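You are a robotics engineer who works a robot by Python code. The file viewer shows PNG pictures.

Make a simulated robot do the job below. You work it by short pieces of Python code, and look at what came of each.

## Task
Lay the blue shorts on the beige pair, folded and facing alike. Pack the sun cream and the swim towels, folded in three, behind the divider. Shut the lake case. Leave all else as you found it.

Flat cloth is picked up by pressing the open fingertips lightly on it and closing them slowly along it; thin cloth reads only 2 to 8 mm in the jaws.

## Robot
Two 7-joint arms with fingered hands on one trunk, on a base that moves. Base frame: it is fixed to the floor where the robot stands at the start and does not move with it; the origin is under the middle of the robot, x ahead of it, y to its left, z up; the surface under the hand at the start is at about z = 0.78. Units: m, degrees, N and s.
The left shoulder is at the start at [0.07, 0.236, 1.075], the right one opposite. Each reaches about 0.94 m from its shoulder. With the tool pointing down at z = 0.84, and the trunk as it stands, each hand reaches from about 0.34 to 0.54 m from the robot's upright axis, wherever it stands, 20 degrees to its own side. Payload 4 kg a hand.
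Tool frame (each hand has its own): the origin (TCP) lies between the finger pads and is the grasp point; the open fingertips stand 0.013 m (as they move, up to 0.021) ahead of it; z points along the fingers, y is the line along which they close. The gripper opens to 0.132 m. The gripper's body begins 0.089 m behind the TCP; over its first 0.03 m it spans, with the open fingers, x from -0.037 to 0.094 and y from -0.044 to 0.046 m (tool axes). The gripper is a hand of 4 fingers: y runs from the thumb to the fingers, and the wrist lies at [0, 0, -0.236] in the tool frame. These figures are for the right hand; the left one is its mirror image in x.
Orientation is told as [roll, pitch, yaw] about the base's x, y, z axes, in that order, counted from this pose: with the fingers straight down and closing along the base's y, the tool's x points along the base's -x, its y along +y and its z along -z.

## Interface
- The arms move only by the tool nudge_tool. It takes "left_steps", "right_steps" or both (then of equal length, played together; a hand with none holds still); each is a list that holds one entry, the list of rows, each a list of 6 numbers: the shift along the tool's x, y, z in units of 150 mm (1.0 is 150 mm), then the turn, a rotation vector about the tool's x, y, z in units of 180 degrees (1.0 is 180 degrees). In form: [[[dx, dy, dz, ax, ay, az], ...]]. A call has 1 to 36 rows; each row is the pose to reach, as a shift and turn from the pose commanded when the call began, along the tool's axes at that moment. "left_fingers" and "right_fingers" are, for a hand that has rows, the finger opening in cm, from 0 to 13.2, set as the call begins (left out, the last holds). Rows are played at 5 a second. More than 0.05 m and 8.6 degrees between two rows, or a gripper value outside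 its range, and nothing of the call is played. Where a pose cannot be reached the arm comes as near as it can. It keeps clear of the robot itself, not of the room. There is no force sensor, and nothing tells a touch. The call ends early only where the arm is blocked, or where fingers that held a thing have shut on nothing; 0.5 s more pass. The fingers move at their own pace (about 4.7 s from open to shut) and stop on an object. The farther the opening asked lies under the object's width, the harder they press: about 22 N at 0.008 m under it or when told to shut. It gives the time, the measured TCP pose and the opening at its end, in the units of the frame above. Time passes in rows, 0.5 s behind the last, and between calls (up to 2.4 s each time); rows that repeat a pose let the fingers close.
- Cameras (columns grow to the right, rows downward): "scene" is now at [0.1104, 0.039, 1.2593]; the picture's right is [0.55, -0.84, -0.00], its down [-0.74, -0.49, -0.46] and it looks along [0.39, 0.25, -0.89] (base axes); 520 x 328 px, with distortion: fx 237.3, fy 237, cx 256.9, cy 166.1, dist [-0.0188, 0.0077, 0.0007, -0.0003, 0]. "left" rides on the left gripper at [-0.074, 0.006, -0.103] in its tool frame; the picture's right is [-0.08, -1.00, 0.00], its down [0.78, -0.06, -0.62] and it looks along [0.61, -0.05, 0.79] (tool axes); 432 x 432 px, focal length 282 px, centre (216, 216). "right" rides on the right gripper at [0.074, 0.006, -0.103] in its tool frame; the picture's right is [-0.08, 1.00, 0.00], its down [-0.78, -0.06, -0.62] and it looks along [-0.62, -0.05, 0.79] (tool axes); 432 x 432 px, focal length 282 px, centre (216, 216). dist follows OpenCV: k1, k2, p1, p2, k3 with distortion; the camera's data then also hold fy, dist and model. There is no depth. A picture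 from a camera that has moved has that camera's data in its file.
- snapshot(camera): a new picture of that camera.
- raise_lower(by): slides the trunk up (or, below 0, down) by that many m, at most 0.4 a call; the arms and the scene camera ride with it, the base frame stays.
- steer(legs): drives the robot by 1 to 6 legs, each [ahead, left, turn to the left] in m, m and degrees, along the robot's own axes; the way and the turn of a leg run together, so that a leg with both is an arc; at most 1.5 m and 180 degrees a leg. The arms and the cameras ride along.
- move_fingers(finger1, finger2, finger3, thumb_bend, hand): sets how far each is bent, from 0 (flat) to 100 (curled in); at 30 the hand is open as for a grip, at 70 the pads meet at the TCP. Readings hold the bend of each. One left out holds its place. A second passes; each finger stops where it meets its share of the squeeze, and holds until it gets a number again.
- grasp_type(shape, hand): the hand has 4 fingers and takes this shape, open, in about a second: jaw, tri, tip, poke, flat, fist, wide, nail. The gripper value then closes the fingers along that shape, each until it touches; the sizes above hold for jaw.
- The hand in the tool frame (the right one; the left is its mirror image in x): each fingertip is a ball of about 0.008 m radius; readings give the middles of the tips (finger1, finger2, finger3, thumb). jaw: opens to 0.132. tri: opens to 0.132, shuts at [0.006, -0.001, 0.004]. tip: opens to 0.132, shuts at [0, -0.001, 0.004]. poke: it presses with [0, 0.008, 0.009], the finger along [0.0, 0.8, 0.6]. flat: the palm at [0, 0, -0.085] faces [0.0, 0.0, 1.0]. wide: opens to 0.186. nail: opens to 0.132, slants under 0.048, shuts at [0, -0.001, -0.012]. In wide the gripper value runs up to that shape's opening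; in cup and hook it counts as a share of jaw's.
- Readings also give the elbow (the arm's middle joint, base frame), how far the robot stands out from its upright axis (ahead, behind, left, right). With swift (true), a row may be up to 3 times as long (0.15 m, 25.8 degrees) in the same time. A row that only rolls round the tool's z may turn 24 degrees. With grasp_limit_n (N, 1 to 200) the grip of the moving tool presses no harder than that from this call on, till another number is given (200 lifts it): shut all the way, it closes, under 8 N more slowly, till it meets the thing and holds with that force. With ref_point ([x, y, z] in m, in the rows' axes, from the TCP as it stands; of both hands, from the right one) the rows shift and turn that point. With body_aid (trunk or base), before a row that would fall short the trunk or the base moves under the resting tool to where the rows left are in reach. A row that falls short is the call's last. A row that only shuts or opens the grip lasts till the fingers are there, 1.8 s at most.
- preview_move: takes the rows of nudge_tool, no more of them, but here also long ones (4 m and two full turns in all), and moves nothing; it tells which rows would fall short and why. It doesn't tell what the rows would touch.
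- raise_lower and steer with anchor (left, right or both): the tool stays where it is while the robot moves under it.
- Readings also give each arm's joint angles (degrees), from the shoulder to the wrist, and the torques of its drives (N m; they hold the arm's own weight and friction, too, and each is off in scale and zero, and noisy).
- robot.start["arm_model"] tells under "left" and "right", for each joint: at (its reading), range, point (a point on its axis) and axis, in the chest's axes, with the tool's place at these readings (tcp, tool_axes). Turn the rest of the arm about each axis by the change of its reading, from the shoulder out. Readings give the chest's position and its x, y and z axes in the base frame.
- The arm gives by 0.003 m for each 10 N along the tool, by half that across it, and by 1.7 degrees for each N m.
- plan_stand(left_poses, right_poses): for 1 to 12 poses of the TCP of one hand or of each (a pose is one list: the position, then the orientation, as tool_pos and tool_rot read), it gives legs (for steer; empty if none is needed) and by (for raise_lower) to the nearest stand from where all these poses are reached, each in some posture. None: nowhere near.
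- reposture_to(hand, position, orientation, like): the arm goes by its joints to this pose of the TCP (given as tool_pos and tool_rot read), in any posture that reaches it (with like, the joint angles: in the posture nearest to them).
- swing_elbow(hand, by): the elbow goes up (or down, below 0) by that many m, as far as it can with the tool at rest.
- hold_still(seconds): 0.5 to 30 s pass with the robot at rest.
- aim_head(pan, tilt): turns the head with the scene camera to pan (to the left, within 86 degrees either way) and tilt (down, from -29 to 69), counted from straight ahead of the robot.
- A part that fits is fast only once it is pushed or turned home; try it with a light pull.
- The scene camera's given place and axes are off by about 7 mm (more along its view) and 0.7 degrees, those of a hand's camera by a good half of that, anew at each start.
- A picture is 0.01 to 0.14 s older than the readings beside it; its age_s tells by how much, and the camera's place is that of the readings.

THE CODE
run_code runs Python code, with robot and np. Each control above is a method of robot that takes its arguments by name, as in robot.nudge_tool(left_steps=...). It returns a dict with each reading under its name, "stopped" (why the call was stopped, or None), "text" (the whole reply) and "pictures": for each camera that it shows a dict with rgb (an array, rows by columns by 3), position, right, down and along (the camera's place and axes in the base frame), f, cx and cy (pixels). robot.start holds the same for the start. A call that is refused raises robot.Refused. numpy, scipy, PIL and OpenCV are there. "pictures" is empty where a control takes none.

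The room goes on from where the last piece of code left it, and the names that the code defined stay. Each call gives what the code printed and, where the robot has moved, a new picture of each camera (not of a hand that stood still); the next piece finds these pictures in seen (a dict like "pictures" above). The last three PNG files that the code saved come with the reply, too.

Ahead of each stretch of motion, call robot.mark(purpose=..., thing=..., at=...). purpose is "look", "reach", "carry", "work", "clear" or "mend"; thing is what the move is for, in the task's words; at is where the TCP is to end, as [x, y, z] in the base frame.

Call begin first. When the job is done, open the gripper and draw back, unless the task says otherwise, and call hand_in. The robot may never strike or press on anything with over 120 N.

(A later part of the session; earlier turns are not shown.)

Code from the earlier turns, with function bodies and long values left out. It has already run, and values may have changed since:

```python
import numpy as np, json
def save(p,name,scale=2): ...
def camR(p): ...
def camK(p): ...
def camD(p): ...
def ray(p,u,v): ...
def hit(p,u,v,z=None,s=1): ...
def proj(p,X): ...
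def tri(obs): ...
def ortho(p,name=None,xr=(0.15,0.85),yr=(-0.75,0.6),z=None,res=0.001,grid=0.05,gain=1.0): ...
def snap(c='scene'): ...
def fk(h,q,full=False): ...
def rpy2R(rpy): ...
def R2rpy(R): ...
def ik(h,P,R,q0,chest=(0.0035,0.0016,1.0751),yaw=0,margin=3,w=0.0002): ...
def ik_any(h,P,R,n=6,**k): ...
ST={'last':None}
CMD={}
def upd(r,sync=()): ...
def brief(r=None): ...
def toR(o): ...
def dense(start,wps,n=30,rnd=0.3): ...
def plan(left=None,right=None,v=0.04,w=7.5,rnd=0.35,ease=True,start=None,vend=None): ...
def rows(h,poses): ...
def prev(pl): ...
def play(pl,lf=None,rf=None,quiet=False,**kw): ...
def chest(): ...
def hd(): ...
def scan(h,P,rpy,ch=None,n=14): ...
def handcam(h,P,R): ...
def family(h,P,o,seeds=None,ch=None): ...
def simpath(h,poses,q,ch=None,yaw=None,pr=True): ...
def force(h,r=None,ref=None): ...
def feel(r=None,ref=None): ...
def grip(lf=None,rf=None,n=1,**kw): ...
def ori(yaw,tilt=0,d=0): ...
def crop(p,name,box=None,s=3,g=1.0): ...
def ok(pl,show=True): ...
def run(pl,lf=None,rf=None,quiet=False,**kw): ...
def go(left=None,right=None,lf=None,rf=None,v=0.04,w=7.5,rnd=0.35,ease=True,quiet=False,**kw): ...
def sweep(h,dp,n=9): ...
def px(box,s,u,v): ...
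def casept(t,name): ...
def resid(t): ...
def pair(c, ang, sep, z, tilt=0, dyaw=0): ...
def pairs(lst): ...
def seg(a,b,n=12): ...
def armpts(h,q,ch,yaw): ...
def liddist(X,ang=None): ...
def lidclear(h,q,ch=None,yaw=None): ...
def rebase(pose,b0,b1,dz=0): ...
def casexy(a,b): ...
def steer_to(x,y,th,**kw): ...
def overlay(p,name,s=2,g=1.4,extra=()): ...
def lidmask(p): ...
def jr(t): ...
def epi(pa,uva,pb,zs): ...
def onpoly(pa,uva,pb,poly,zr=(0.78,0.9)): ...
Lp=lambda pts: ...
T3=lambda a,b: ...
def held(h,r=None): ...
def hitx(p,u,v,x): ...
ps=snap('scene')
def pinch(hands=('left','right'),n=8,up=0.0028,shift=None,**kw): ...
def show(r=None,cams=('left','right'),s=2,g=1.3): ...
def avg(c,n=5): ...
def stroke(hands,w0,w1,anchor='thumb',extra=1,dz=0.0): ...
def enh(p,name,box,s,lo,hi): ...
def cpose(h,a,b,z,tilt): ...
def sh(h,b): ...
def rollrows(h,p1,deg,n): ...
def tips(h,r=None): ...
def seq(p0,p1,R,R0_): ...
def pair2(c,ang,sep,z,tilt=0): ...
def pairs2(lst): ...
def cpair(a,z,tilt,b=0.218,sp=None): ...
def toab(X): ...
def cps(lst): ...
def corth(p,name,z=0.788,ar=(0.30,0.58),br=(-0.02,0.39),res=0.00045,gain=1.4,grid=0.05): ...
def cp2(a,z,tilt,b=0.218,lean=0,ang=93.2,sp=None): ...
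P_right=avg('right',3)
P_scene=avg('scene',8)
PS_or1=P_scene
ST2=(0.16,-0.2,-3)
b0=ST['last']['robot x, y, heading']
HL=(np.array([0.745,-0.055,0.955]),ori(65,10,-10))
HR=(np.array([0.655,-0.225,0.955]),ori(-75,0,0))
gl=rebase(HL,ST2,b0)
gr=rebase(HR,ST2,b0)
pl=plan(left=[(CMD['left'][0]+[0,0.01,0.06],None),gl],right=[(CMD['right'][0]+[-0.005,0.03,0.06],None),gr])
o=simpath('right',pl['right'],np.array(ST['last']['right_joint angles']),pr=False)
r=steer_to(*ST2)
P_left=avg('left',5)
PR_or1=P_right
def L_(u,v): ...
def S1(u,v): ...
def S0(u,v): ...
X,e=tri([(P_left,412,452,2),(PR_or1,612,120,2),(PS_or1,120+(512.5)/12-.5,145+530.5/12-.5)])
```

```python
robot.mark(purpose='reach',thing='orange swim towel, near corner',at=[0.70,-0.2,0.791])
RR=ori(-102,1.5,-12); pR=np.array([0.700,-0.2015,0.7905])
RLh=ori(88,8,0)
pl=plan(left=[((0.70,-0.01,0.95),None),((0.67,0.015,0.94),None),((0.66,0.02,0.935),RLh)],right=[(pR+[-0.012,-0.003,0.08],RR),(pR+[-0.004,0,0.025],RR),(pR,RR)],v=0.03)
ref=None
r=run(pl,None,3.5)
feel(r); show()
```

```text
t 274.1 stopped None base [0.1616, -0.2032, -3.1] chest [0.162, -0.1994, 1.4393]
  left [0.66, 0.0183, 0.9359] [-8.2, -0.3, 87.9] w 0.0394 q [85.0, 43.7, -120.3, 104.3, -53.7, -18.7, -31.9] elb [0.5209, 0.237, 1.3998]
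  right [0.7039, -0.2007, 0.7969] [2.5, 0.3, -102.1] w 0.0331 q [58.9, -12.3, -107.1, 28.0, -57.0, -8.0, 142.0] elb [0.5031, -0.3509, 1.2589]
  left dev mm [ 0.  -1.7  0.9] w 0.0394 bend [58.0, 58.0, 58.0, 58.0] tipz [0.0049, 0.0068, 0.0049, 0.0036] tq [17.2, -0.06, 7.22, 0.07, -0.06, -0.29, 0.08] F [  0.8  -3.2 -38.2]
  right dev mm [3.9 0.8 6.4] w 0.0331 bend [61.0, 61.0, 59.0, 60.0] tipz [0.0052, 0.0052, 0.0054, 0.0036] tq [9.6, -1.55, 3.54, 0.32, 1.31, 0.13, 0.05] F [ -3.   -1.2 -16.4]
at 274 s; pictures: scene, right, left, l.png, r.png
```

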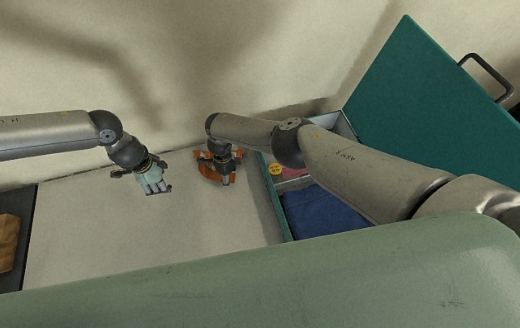

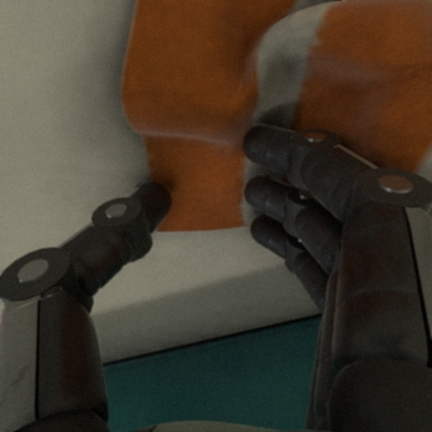

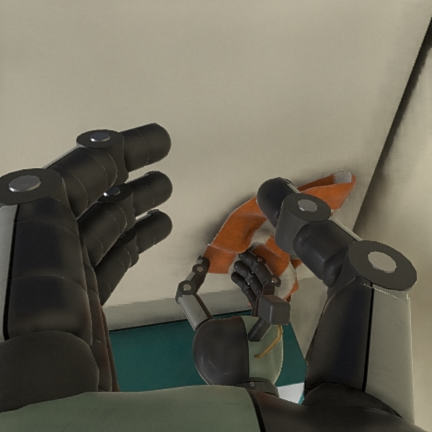

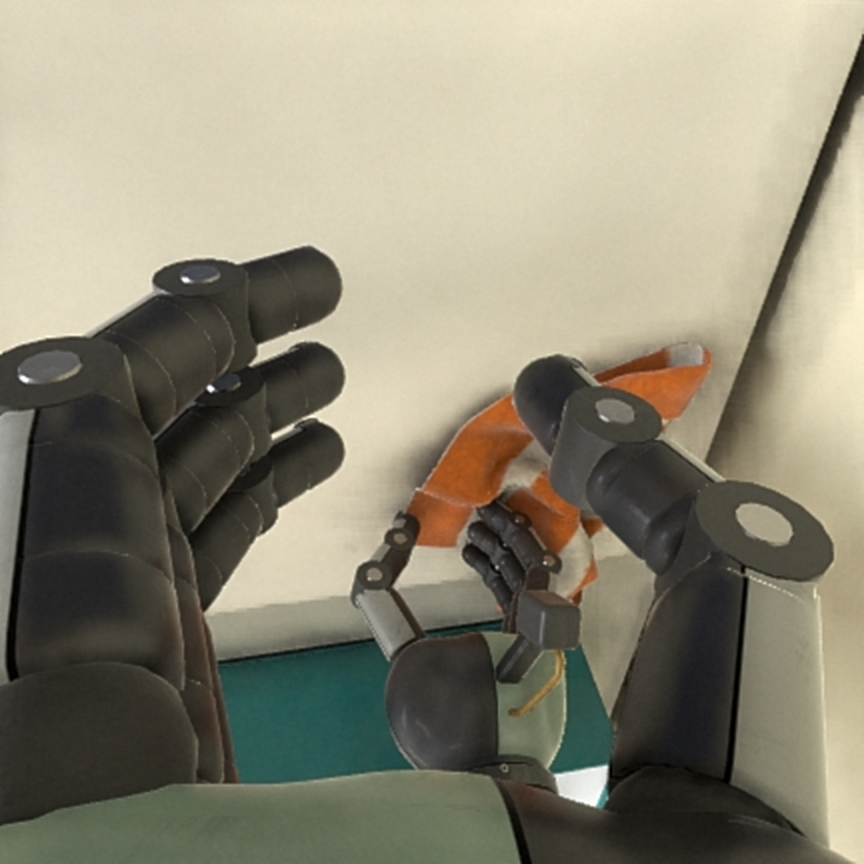

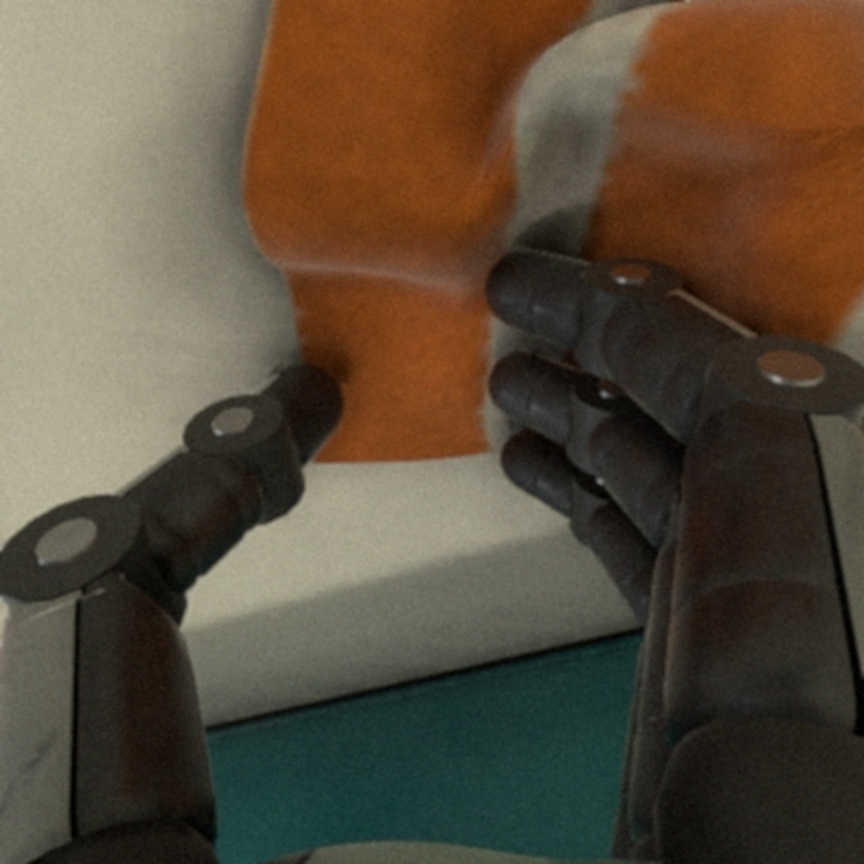

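```python
p_,R_=CMD['right']
pl={'right':[(p_+np.array([0.002,0,0.0015+0.0028*np.clip((i-3)/3,0,1)]),R_) for i in range(8)]}
r=play(pl,None,0,quiet=True); print(held('right'),r['right_bend']); feel(r); show()
```

```text
{'dy': np.float64(0.0183), 'dz': np.float64(0.0031), 'dist': np.float64(0.0186)} [70.0, 66.0, 73.0, 70.0]
  left dev mm [ 0.5 -1.1  0.8] w 0.0394 bend [58.0, 58.0, 58.0, 58.0] tipz [0.0049, 0.0068, 0.0049, 0.0036] tq [16.86, 0.01, 7.14, -0.01, 0.05, -0.26, 0.1] F [  0.5  -3.1 -37.2]
  right dev mm [2.3 1.2 2.2] w 0.0 bend [70.0, 66.0, 73.0, 70.0] tipz [0.0047, 0.0055, 0.0053, 0.0024] tq [13.62, -1.36, 3.65, -0.63, -0.62, -0.16, 0.11] F [  1.    3.4 -30.3]
at 277 s; pictures: scene, right, l.png, r.png
```

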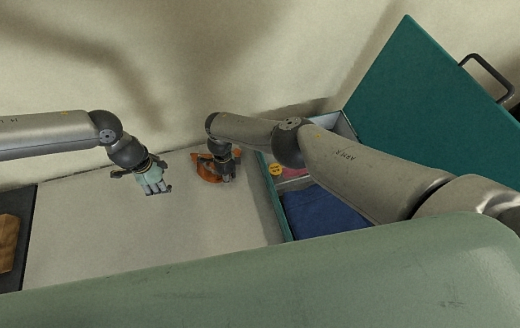

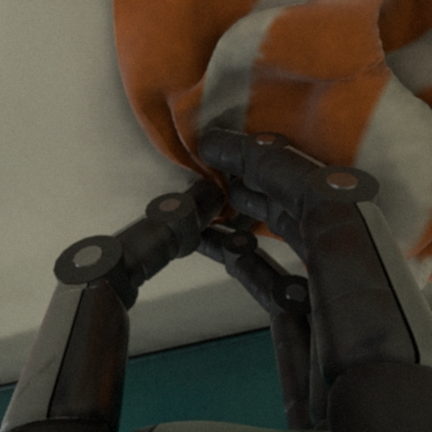

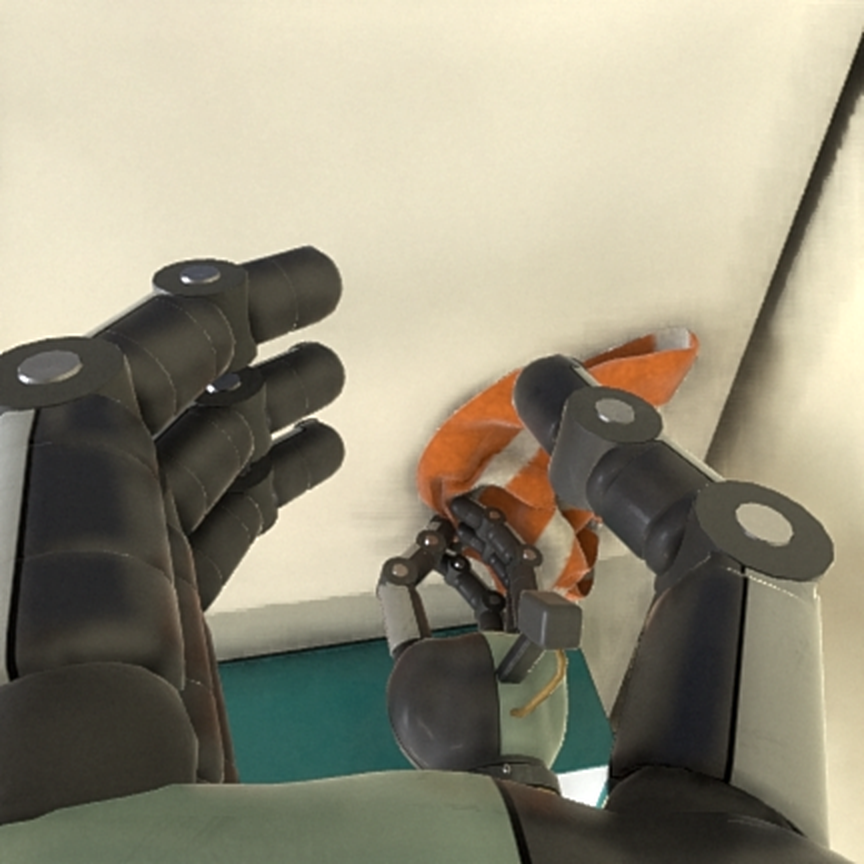

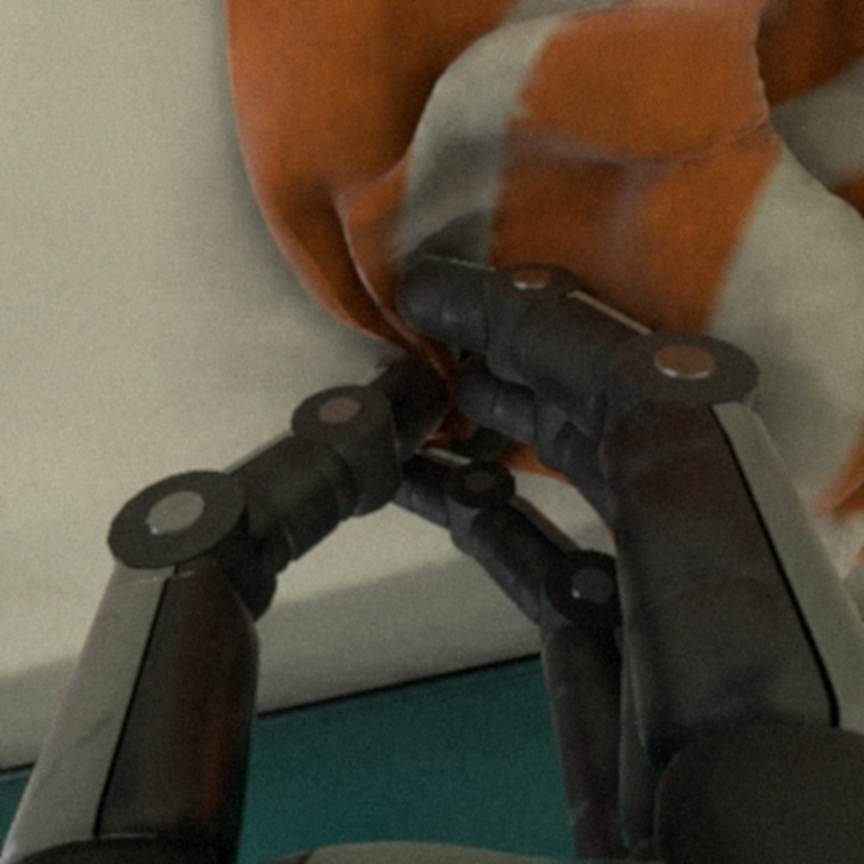

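```python
robot.mark(purpose='work',thing='orange swim towel, draw it out',at=[0.60,-0.21,1.06])
r=go(right=[((0.69,-0.205,0.86),ori(-98,3,0)),((0.64,-0.21,0.98),ori(-90,15,0)),((0.60,-0.21,1.065),ori(-87,28,0))],v=0.035)
print(held('right'),lidclear('right',np.array(r['right_joint angles'])))
show(cams=('scene','left','right'))
crop(P_scene,'s.png',(140,70,300,230),6,1.3)
```

```text
t 281.5 stopped None base [0.1617, -0.2032, -3.1] chest [0.1638, -0.1992, 1.4379]
  left [0.6609, 0.0188, 0.9359] [-8.1, -0.3, 87.9] w 0.0394 q [85.2, 43.9, -120.2, 104.6, -54.0, -18.6, -31.7] elb [0.5199, 0.238, 1.4001]
  right [0.5998, -0.2119, 1.0661] [28.1, -1.4, -87.4] w 0.0 q [7.3, 2.0, -38.9, 123.3, -35.9, -107.8, 66.3] elb [0.2859, -0.4349, 1.0958]
{'dy': np.float64(0.0173), 'dz': np.float64(0.0063), 'dist': np.float64(0.0184)} [0.258, 0.27, 0.435, 0.485, 0.586]
at 284 s; pictures: scene, right, l.png, r.png, s.png
```

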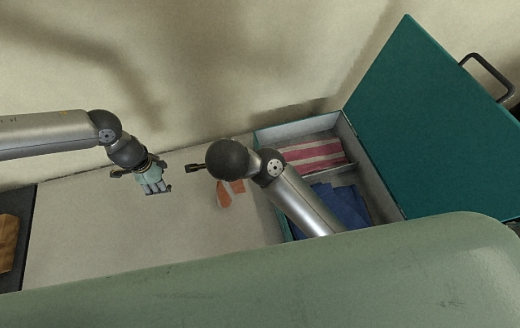

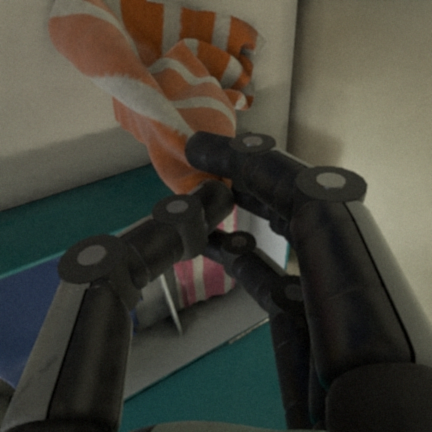

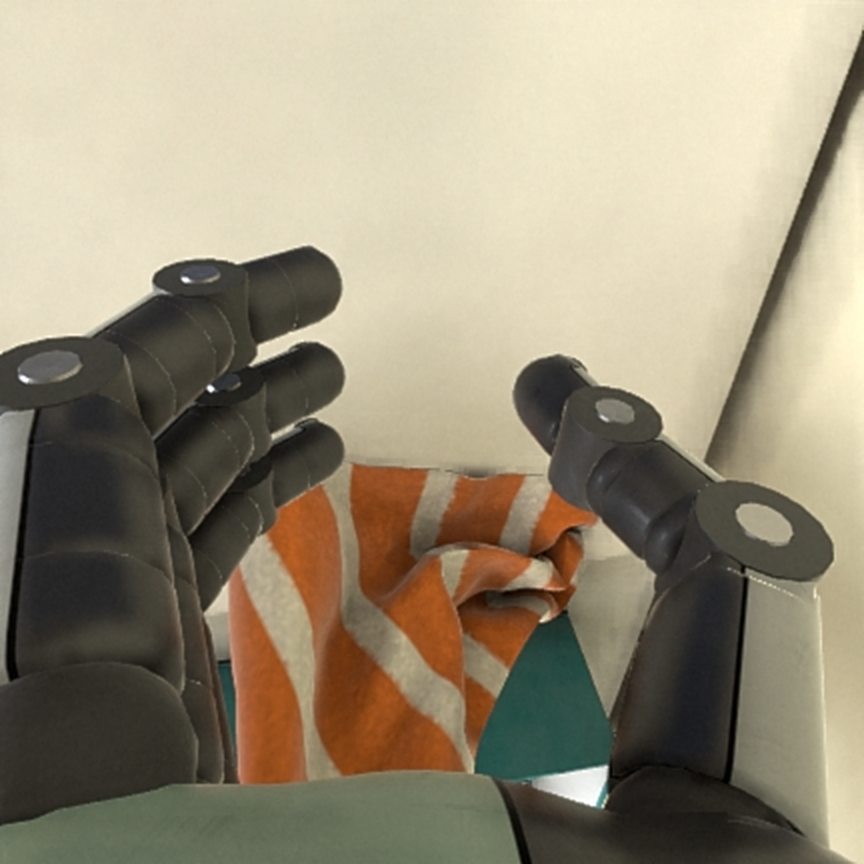

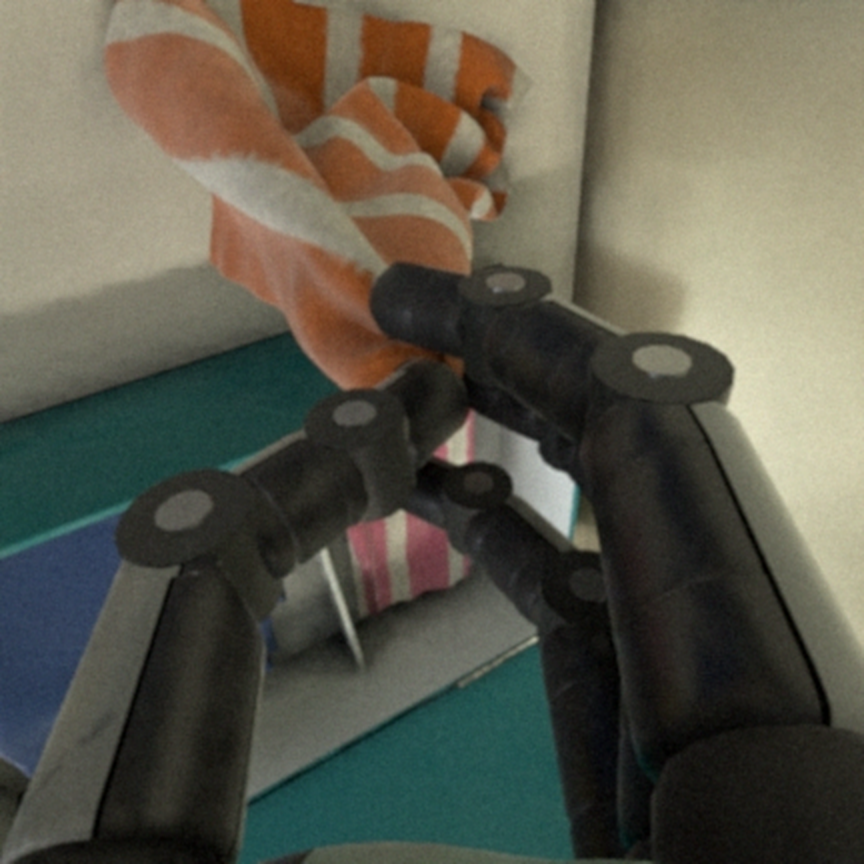

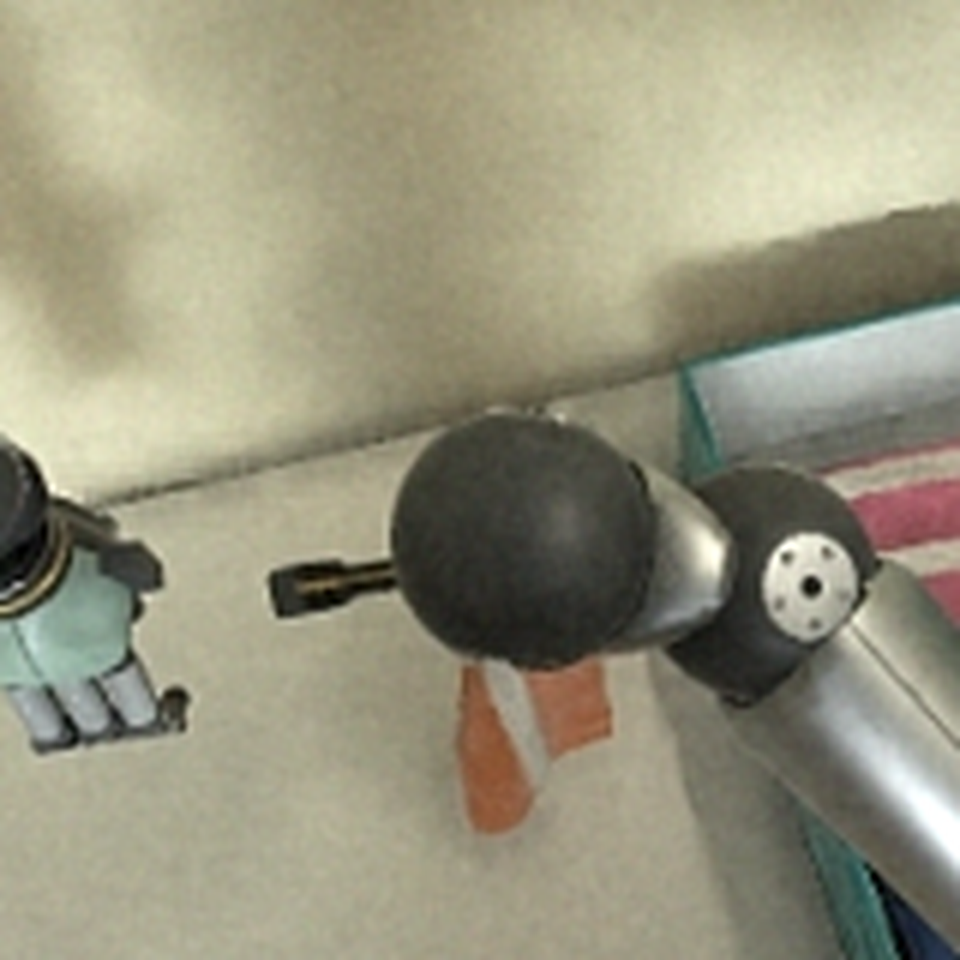

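```python
P_scene=avg('scene',5); P_right=avg('right',4); P_left=avg('left',3)
crop(P_scene,'s.png',(205,165,255,215),18,1.4)
crop(P_right,'r.png',(40,0,280,220),4,1.5)
crop(P_left,'l.png',(100,215,320,400),5,1.2)
def S_(u,v): return (P_scene,140+(u+.5)/6-.5,70+(v+.5)/6-.5)
for nm,obs in dict(B=[S_(610,735),(P_right,212,262,2)],B2=[S_(610,735),(P_right,211,200,2)],roll=[S_(490,832),(P_right,108,45,2)]).items():
    X,e=tri(obs); print(nm,X.round(4),np.round(e,4))
```

```text
B [ 0.5807 -0.2343  0.877 ] [0.0005 0.0005]
B2 [ 0.6005 -0.2298  0.8131] [0.0075 0.0075]
roll [ 0.5696 -0.1529  0.7911] [0.0001 0.0001]
at 287 s; pictures: s.png, r.png, l.png
```

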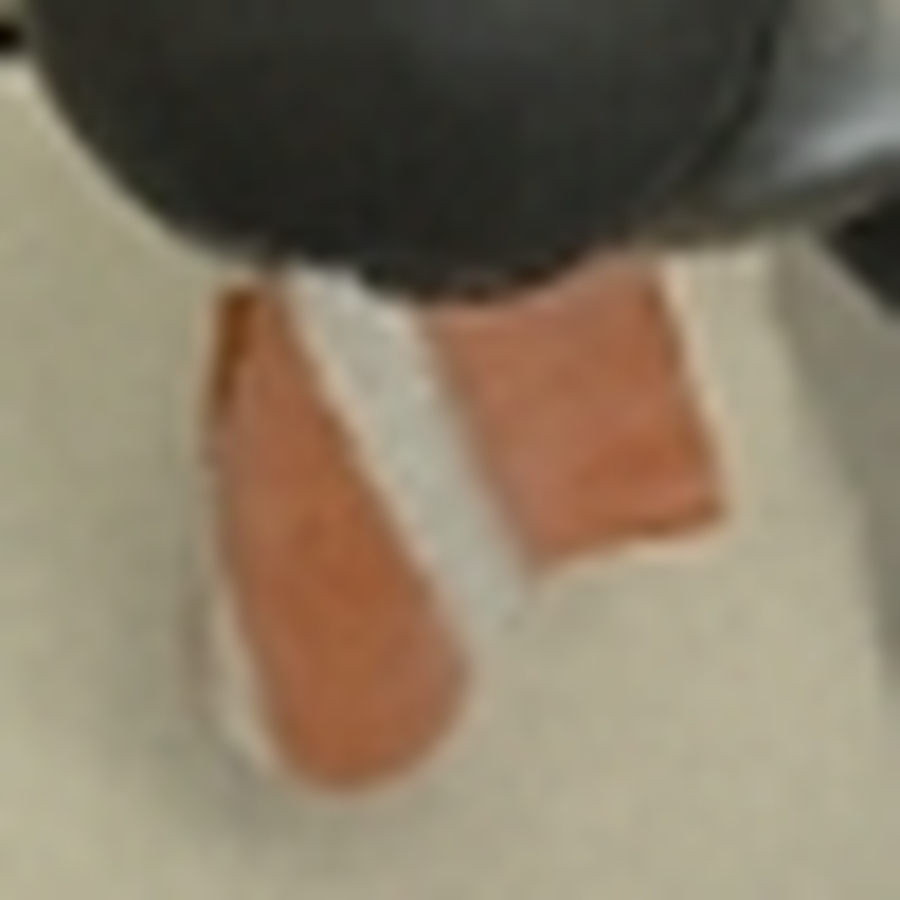

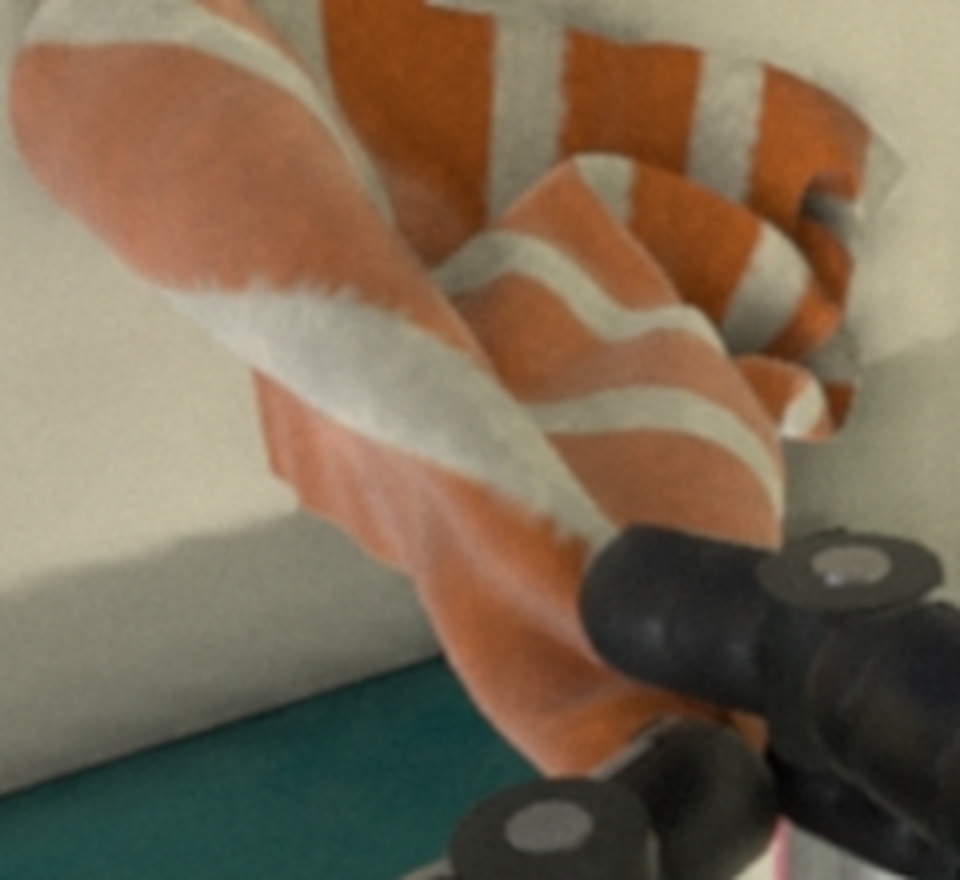

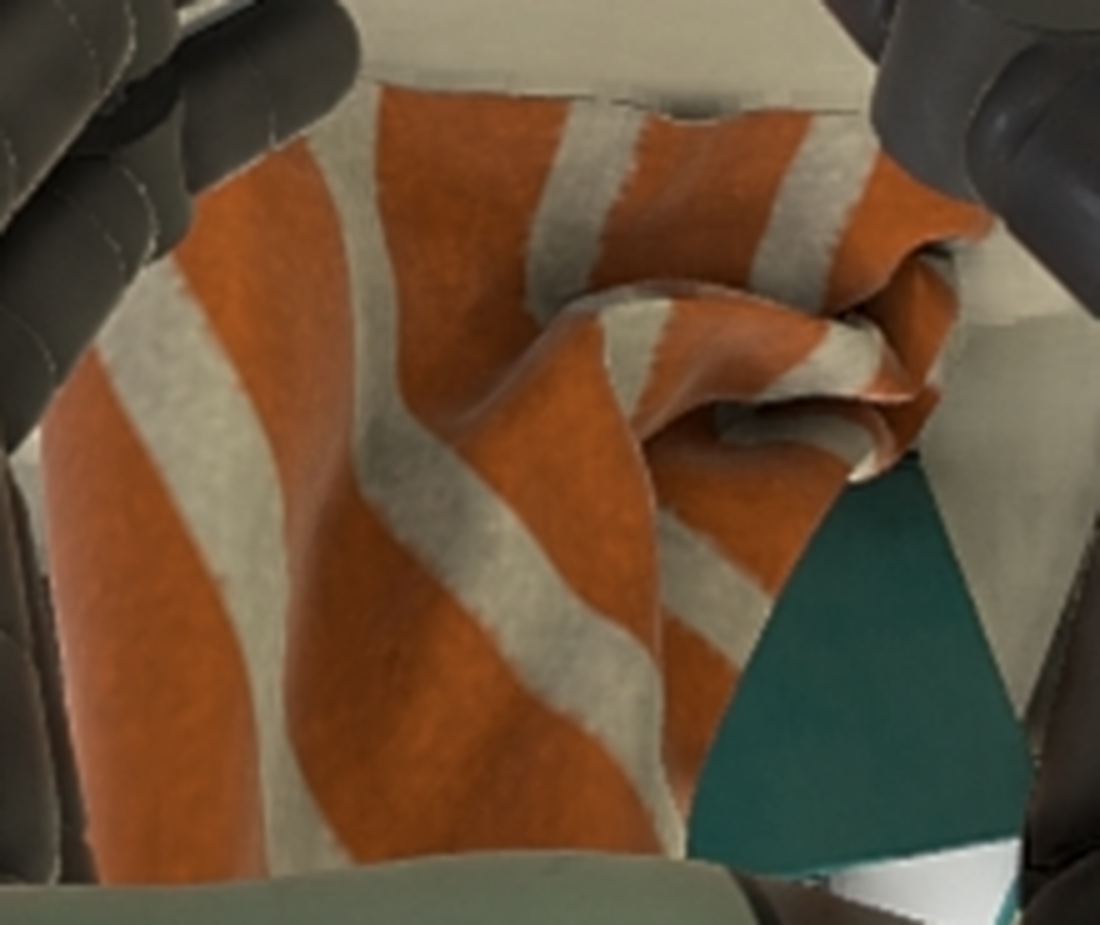

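```python
robot.mark(purpose='work',thing='orange swim towel, lay its second corner flat',at=[0.675,-0.245,0.925])
pl=plan(right=[((0.57,-0.18,1.025),ori(-92,26,10)),((0.61,-0.2,0.975),ori(-105,20,20)),((0.675,-0.245,0.925),ori(-128,12,35))],
        left=[((0.62,0.04,0.93),None),((0.57,0.01,0.925),None),((0.535,-0.07,0.92),ori(150,0,0))],v=0.025)
print(len(pl['left']),ok(pl))
o=simpath('right',pl['right'],np.array(ST['last']['right_joint angles'])); o=simpath('left',pl['left'],np.array(ST['last']['left_joint angles']))
```

```text
15 True
    right 0 [   7.    2.  -40.  122.  -36. -106.   69.] 0.0 0.0
    right 3 [  4.   3. -39. 116. -32. -97.  76.] 0.0 0.0
    right 7 [  3.  -3. -27. 106. -28. -93.  74.] 0.0 0.0
    right 10 [  5.  -5. -22. 100. -26. -93.  74.] 0.0 0.0
    right 14 [  9.  -8. -17.  92. -23. -92.  75.] 0.0 0.0
    left 0 [  85.   45. -121.  106.  -53.  -19.  -32.] 0.0 0.0
    left 3 [  83.   49. -123.  114.  -52.  -26.  -29.] 0.0 0.0
    left 7 [  80.   43. -120.  117.  -58.  -29.   -2.] 0.0 0.0
    left 10 [  77.   39. -116.  116.  -63.  -27.   23.] 0.0 0.0
    left 14 [  74.   35. -112.  114.  -66.  -24.   49.] 0.0 0.0
at 287 s; pictures: scene
```

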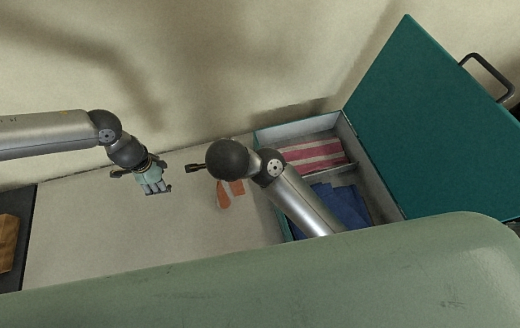

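```python
r=run(pl)
print(held('right'))
show(cams=('scene','left','right'))
crop(P_scene,'s.png',(140,100,300,240),6,1.3)
```

```text
t 290.9 stopped None base [0.1617, -0.2032, -3.1] chest [0.1643, -0.1995, 1.4374]
  left [0.5358, -0.0714, 0.9205] [-0.1, -0.2, 149.9] w 0.0394 q [74.9, 34.4, -112.6, 114.6, -66.2, -24.0, 50.6] elb [0.5399, 0.1879, 1.3471]
  right [0.6754, -0.2469, 0.9253] [3.5, 11.5, -127.8] w 0.0 q [8.1, -7.9, -16.7, 93.6, -21.0, -92.5, 73.2] elb [0.2979, -0.387, 1.1028]
{'dy': np.float64(0.0173), 'dz': np.float64(0.0063), 'dist': np.float64(0.0184)}
at 291 s; pictures: scene, right, left, l.png, r.png, s.png
```

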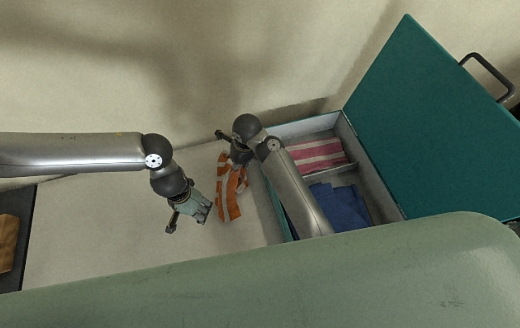

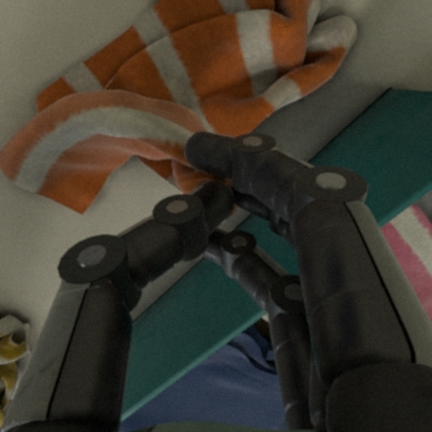

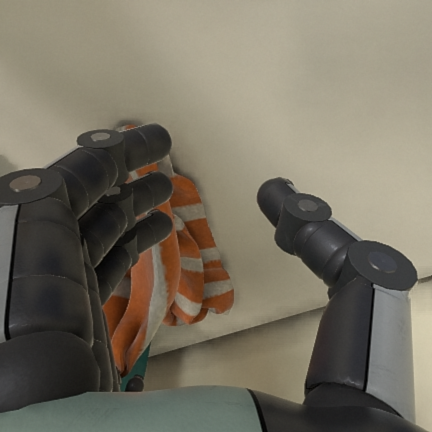

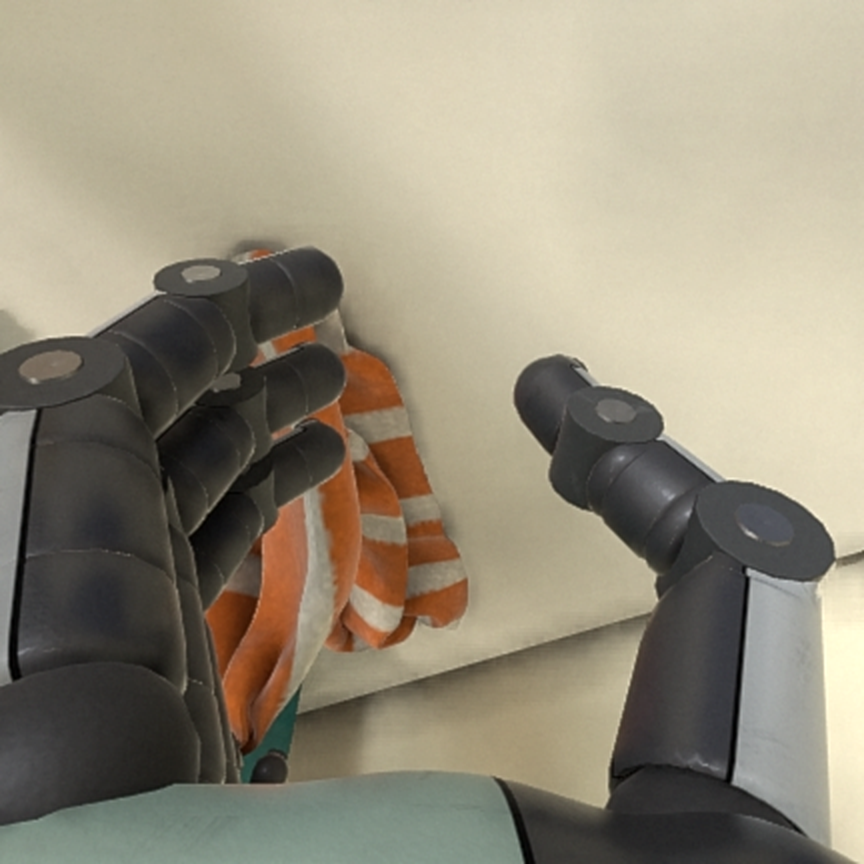

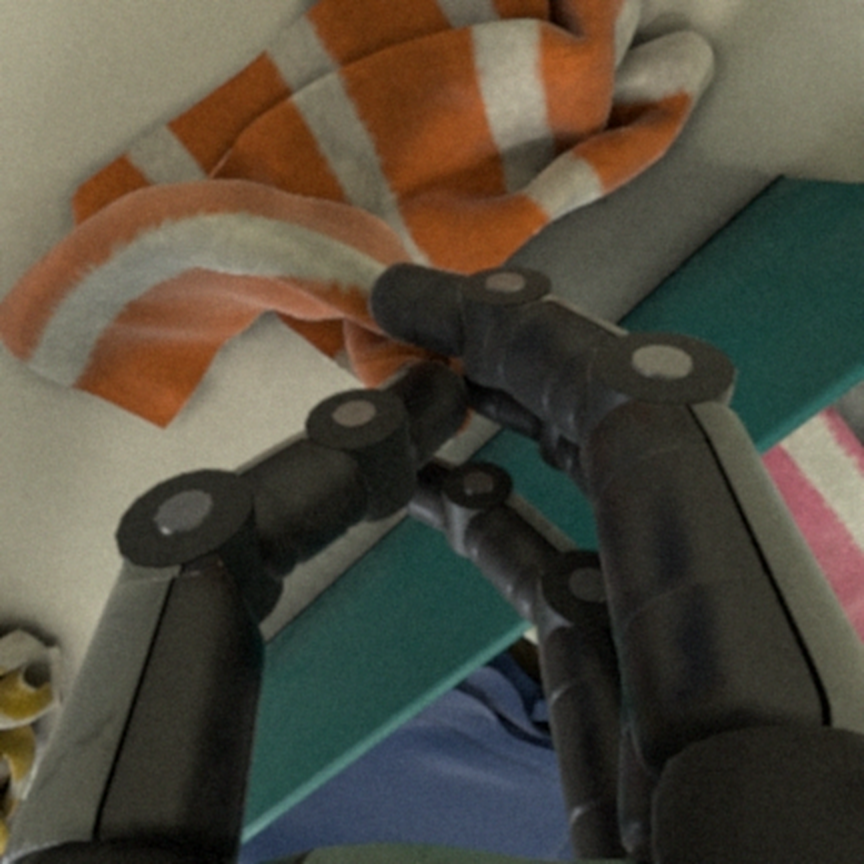

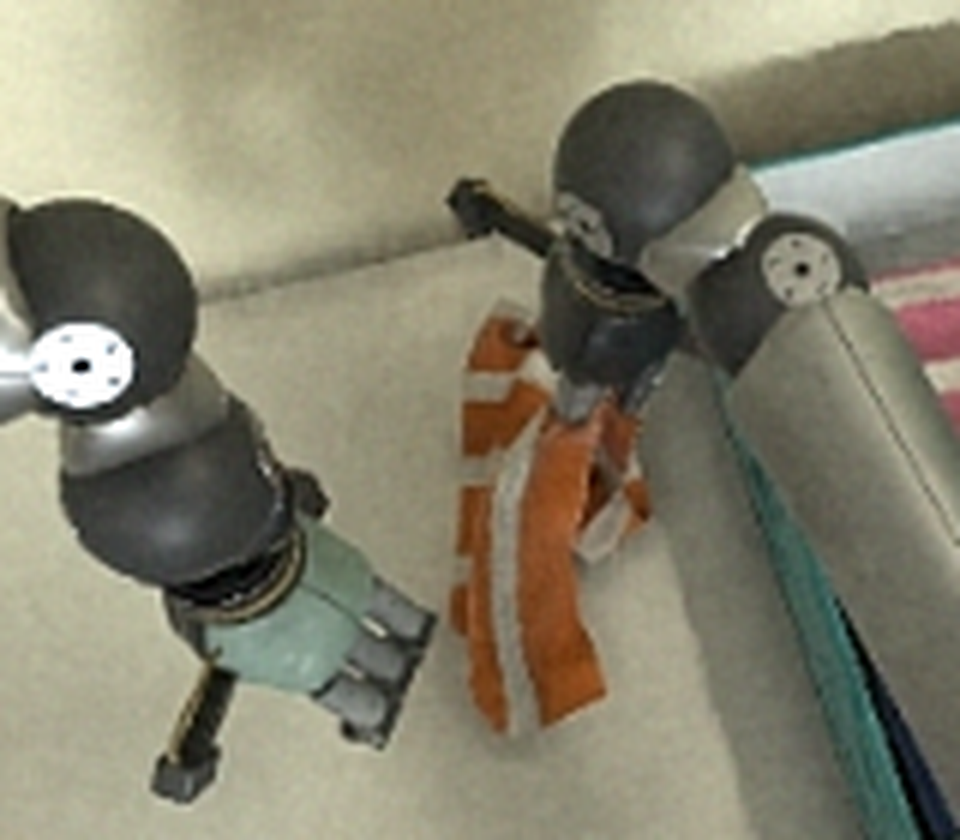

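```python
P_scene=avg('scene',4); P_right=avg('right',3)
ortho(P_scene,'s.png',xr=(0.48,0.85),yr=(-0.33,-0.03),z=0.785,res=0.0004,gain=1.3);
ortho(P_right,'r.png',xr=(0.48,0.85),yr=(-0.33,-0.03),z=0.785,res=0.0004,gain=1.4);
for nm,(a,b) in dict(B=((606,692),(164,428)),band=((543,726),(75,387)),rolltip=((505,735),(12,350))).items():
    o1=(P_scene,140+(a[0]+.5)/6-.5,100+(a[1]+.5)/6-.5); o2=(P_right,b[0],b[1],2)
    X,e=tri([o1,o2]); print(nm,X.round(4),np.round(e,4),hit(P_scene,o1[1],o1[2],0.784).round(4),hit(P_right,b[0],b[1],0.784,2).round(4))
```

```text
B [ 0.5326 -0.2141  0.7807] [0.0026 0.0026] [ 0.5317 -0.2167  0.784 ] [ 0.5348 -0.2114  0.784 ]
band [ 0.521  -0.1728  0.7814] [0.0033 0.0033] [ 0.5199 -0.1762  0.784 ] [ 0.5229 -0.1699  0.784 ]
rolltip [ 0.5201 -0.1474  0.7867] [0.0062 0.0062] [ 0.5196 -0.1533  0.784 ] [ 0.5186 -0.1405  0.784 ]
at 291 s; pictures: s.png, r.png
```

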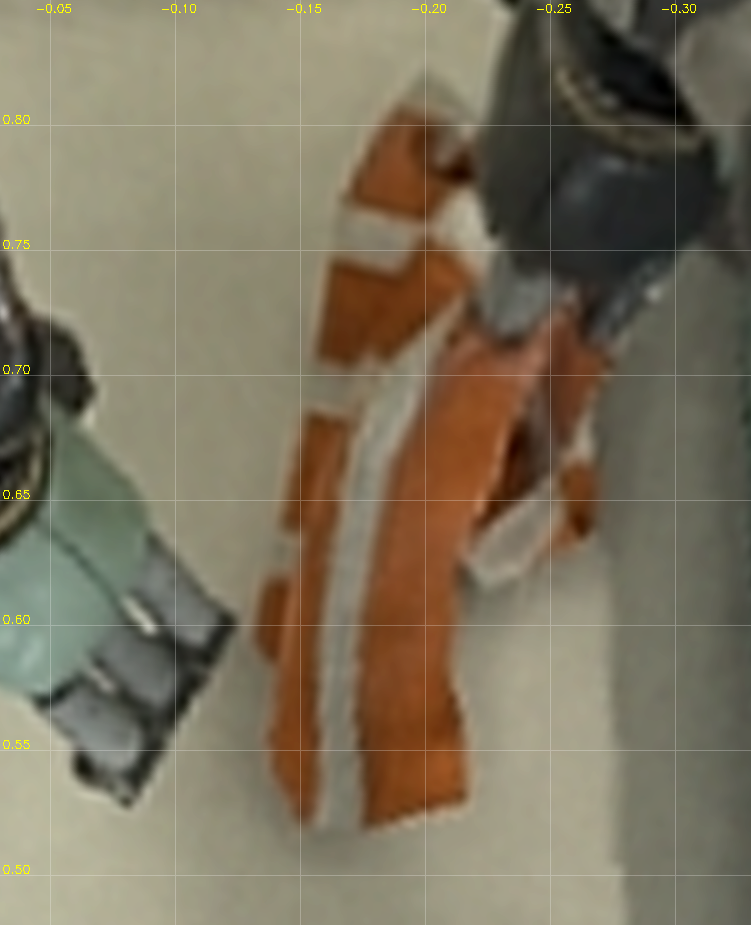

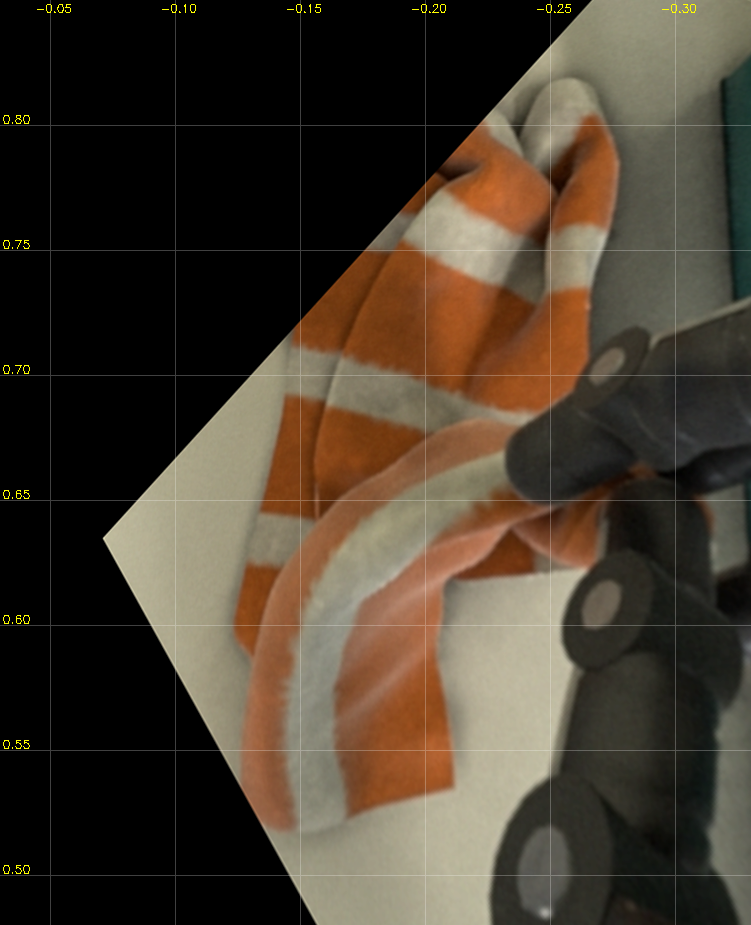

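```python
robot.mark(purpose='reach',thing='orange swim towel, second corner',at=[0.552,-0.184,0.791])
RL=ori(186,-1.5,96); pL=np.array([0.552,-0.1835,0.791])
r=go(left=[((0.535,-0.15,0.88),ori(175,0,0)),(pL+[-0.004,0,0.04],RL),(pL,RL)],lf=3.3,v=0.028)
feel(r); show()
```

```text
t 293.0 stopped None base [0.1616, -0.2032, -3.1] chest [0.1623, -0.2, 1.4378]
  left [0.5525, -0.186, 0.7945] [1.1, -0.1, -174.0] w 0.034 q [58.5, 13.5, -109.8, 81.6, -56.9, -26.1, 74.5] elb [0.533, 0.0679, 1.249]
  right [0.6743, -0.2469, 0.9256] [3.6, 11.5, -127.7] w 0.0 q [8.1, -7.8, -16.9, 93.6, -21.0, -92.4, 73.3] elb [0.2979, -0.387, 1.1028]
  left dev mm [ 0.5 -2.5  3.5] w 0.034 bend [60.0, 60.0, 60.0, 60.0] tipz [0.0051, 0.005, 0.0046, 0.0032] tq [14.16, -1.41, 4.47, 0.75, 0.24, -0.24, 0.18] F [ -5.3  -3.2 -28.6]
  right dev mm [-0.7 -1.9  0.6] w 0.0 bend [74.0, 64.0, 76.0, 70.0] tipz [0.0029, 0.0068, 0.0015, 0.0005] tq [9.99, -3.68, -0.2, 11.59, -0.06, 0.11, 0.08] F [  7.4   5.4 -31.7]
at 293 s; pictures: scene, left, l.png, r.png
```

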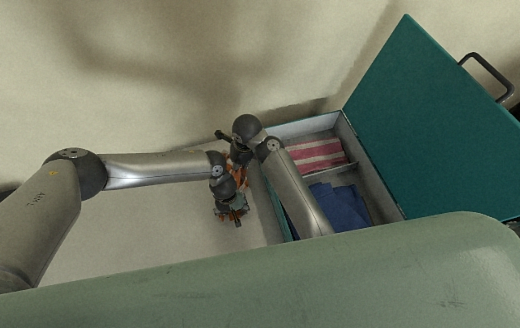

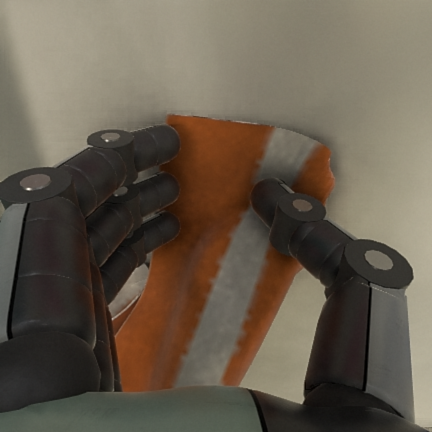

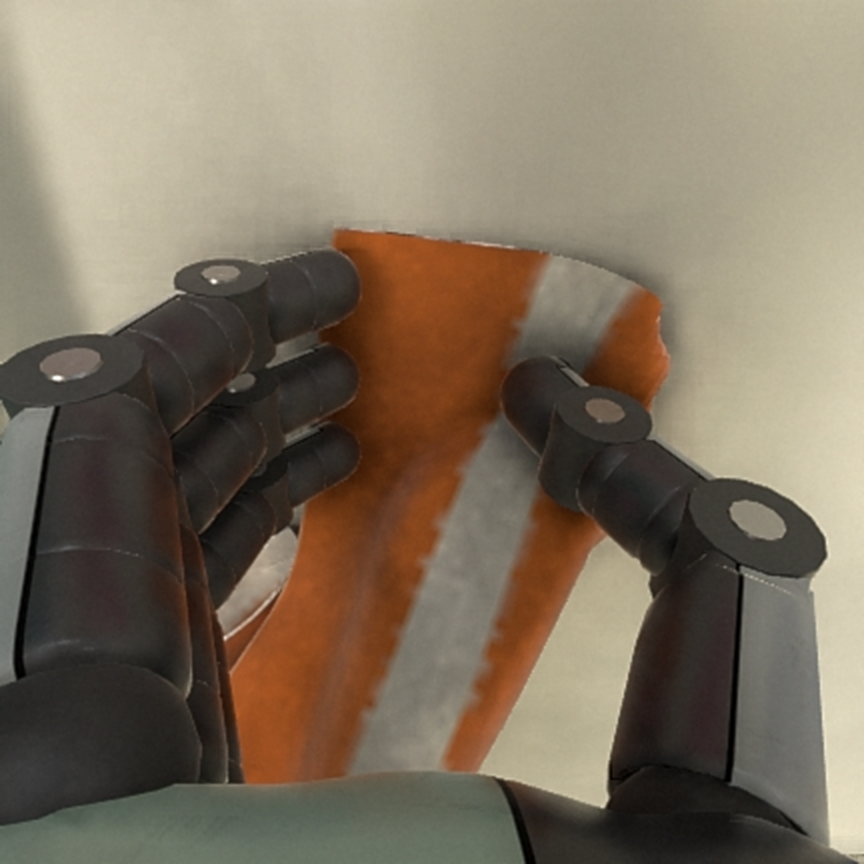

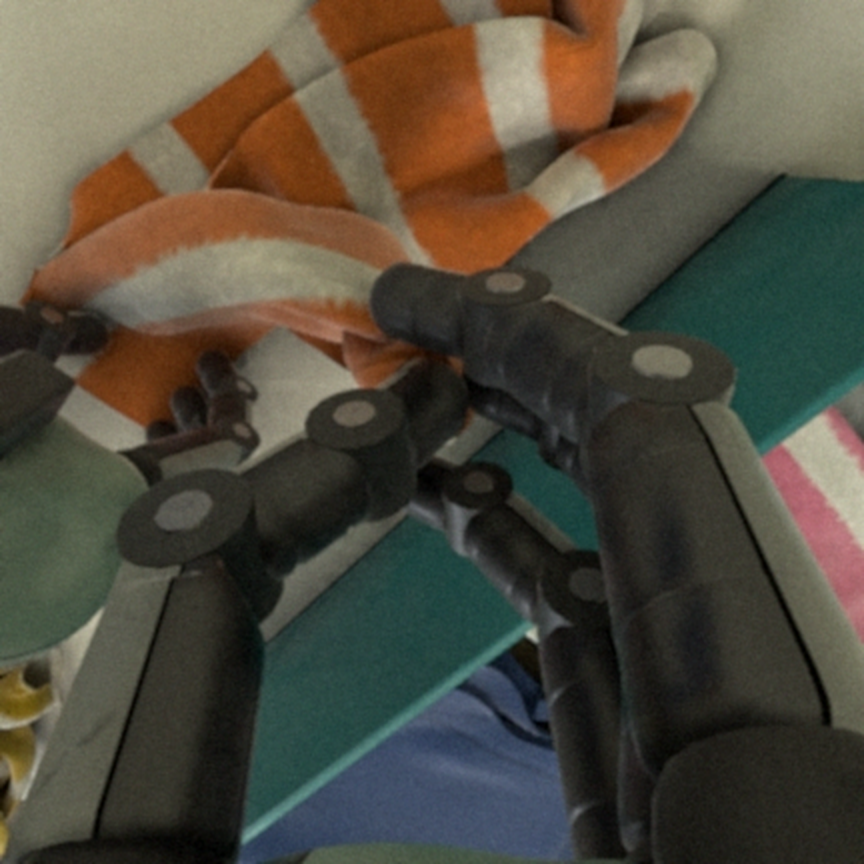

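```python
r=pinch(('left',),n=7,up=0.0025); show(cams=('left',))
```

```text
left {'dy': np.float64(0.0157), 'dz': np.float64(0.0038), 'dist': np.float64(0.0162)} 0.0 [74.0, 70.0, 75.0, 69.0]
at 297 s; pictures: scene, left, l.png
```

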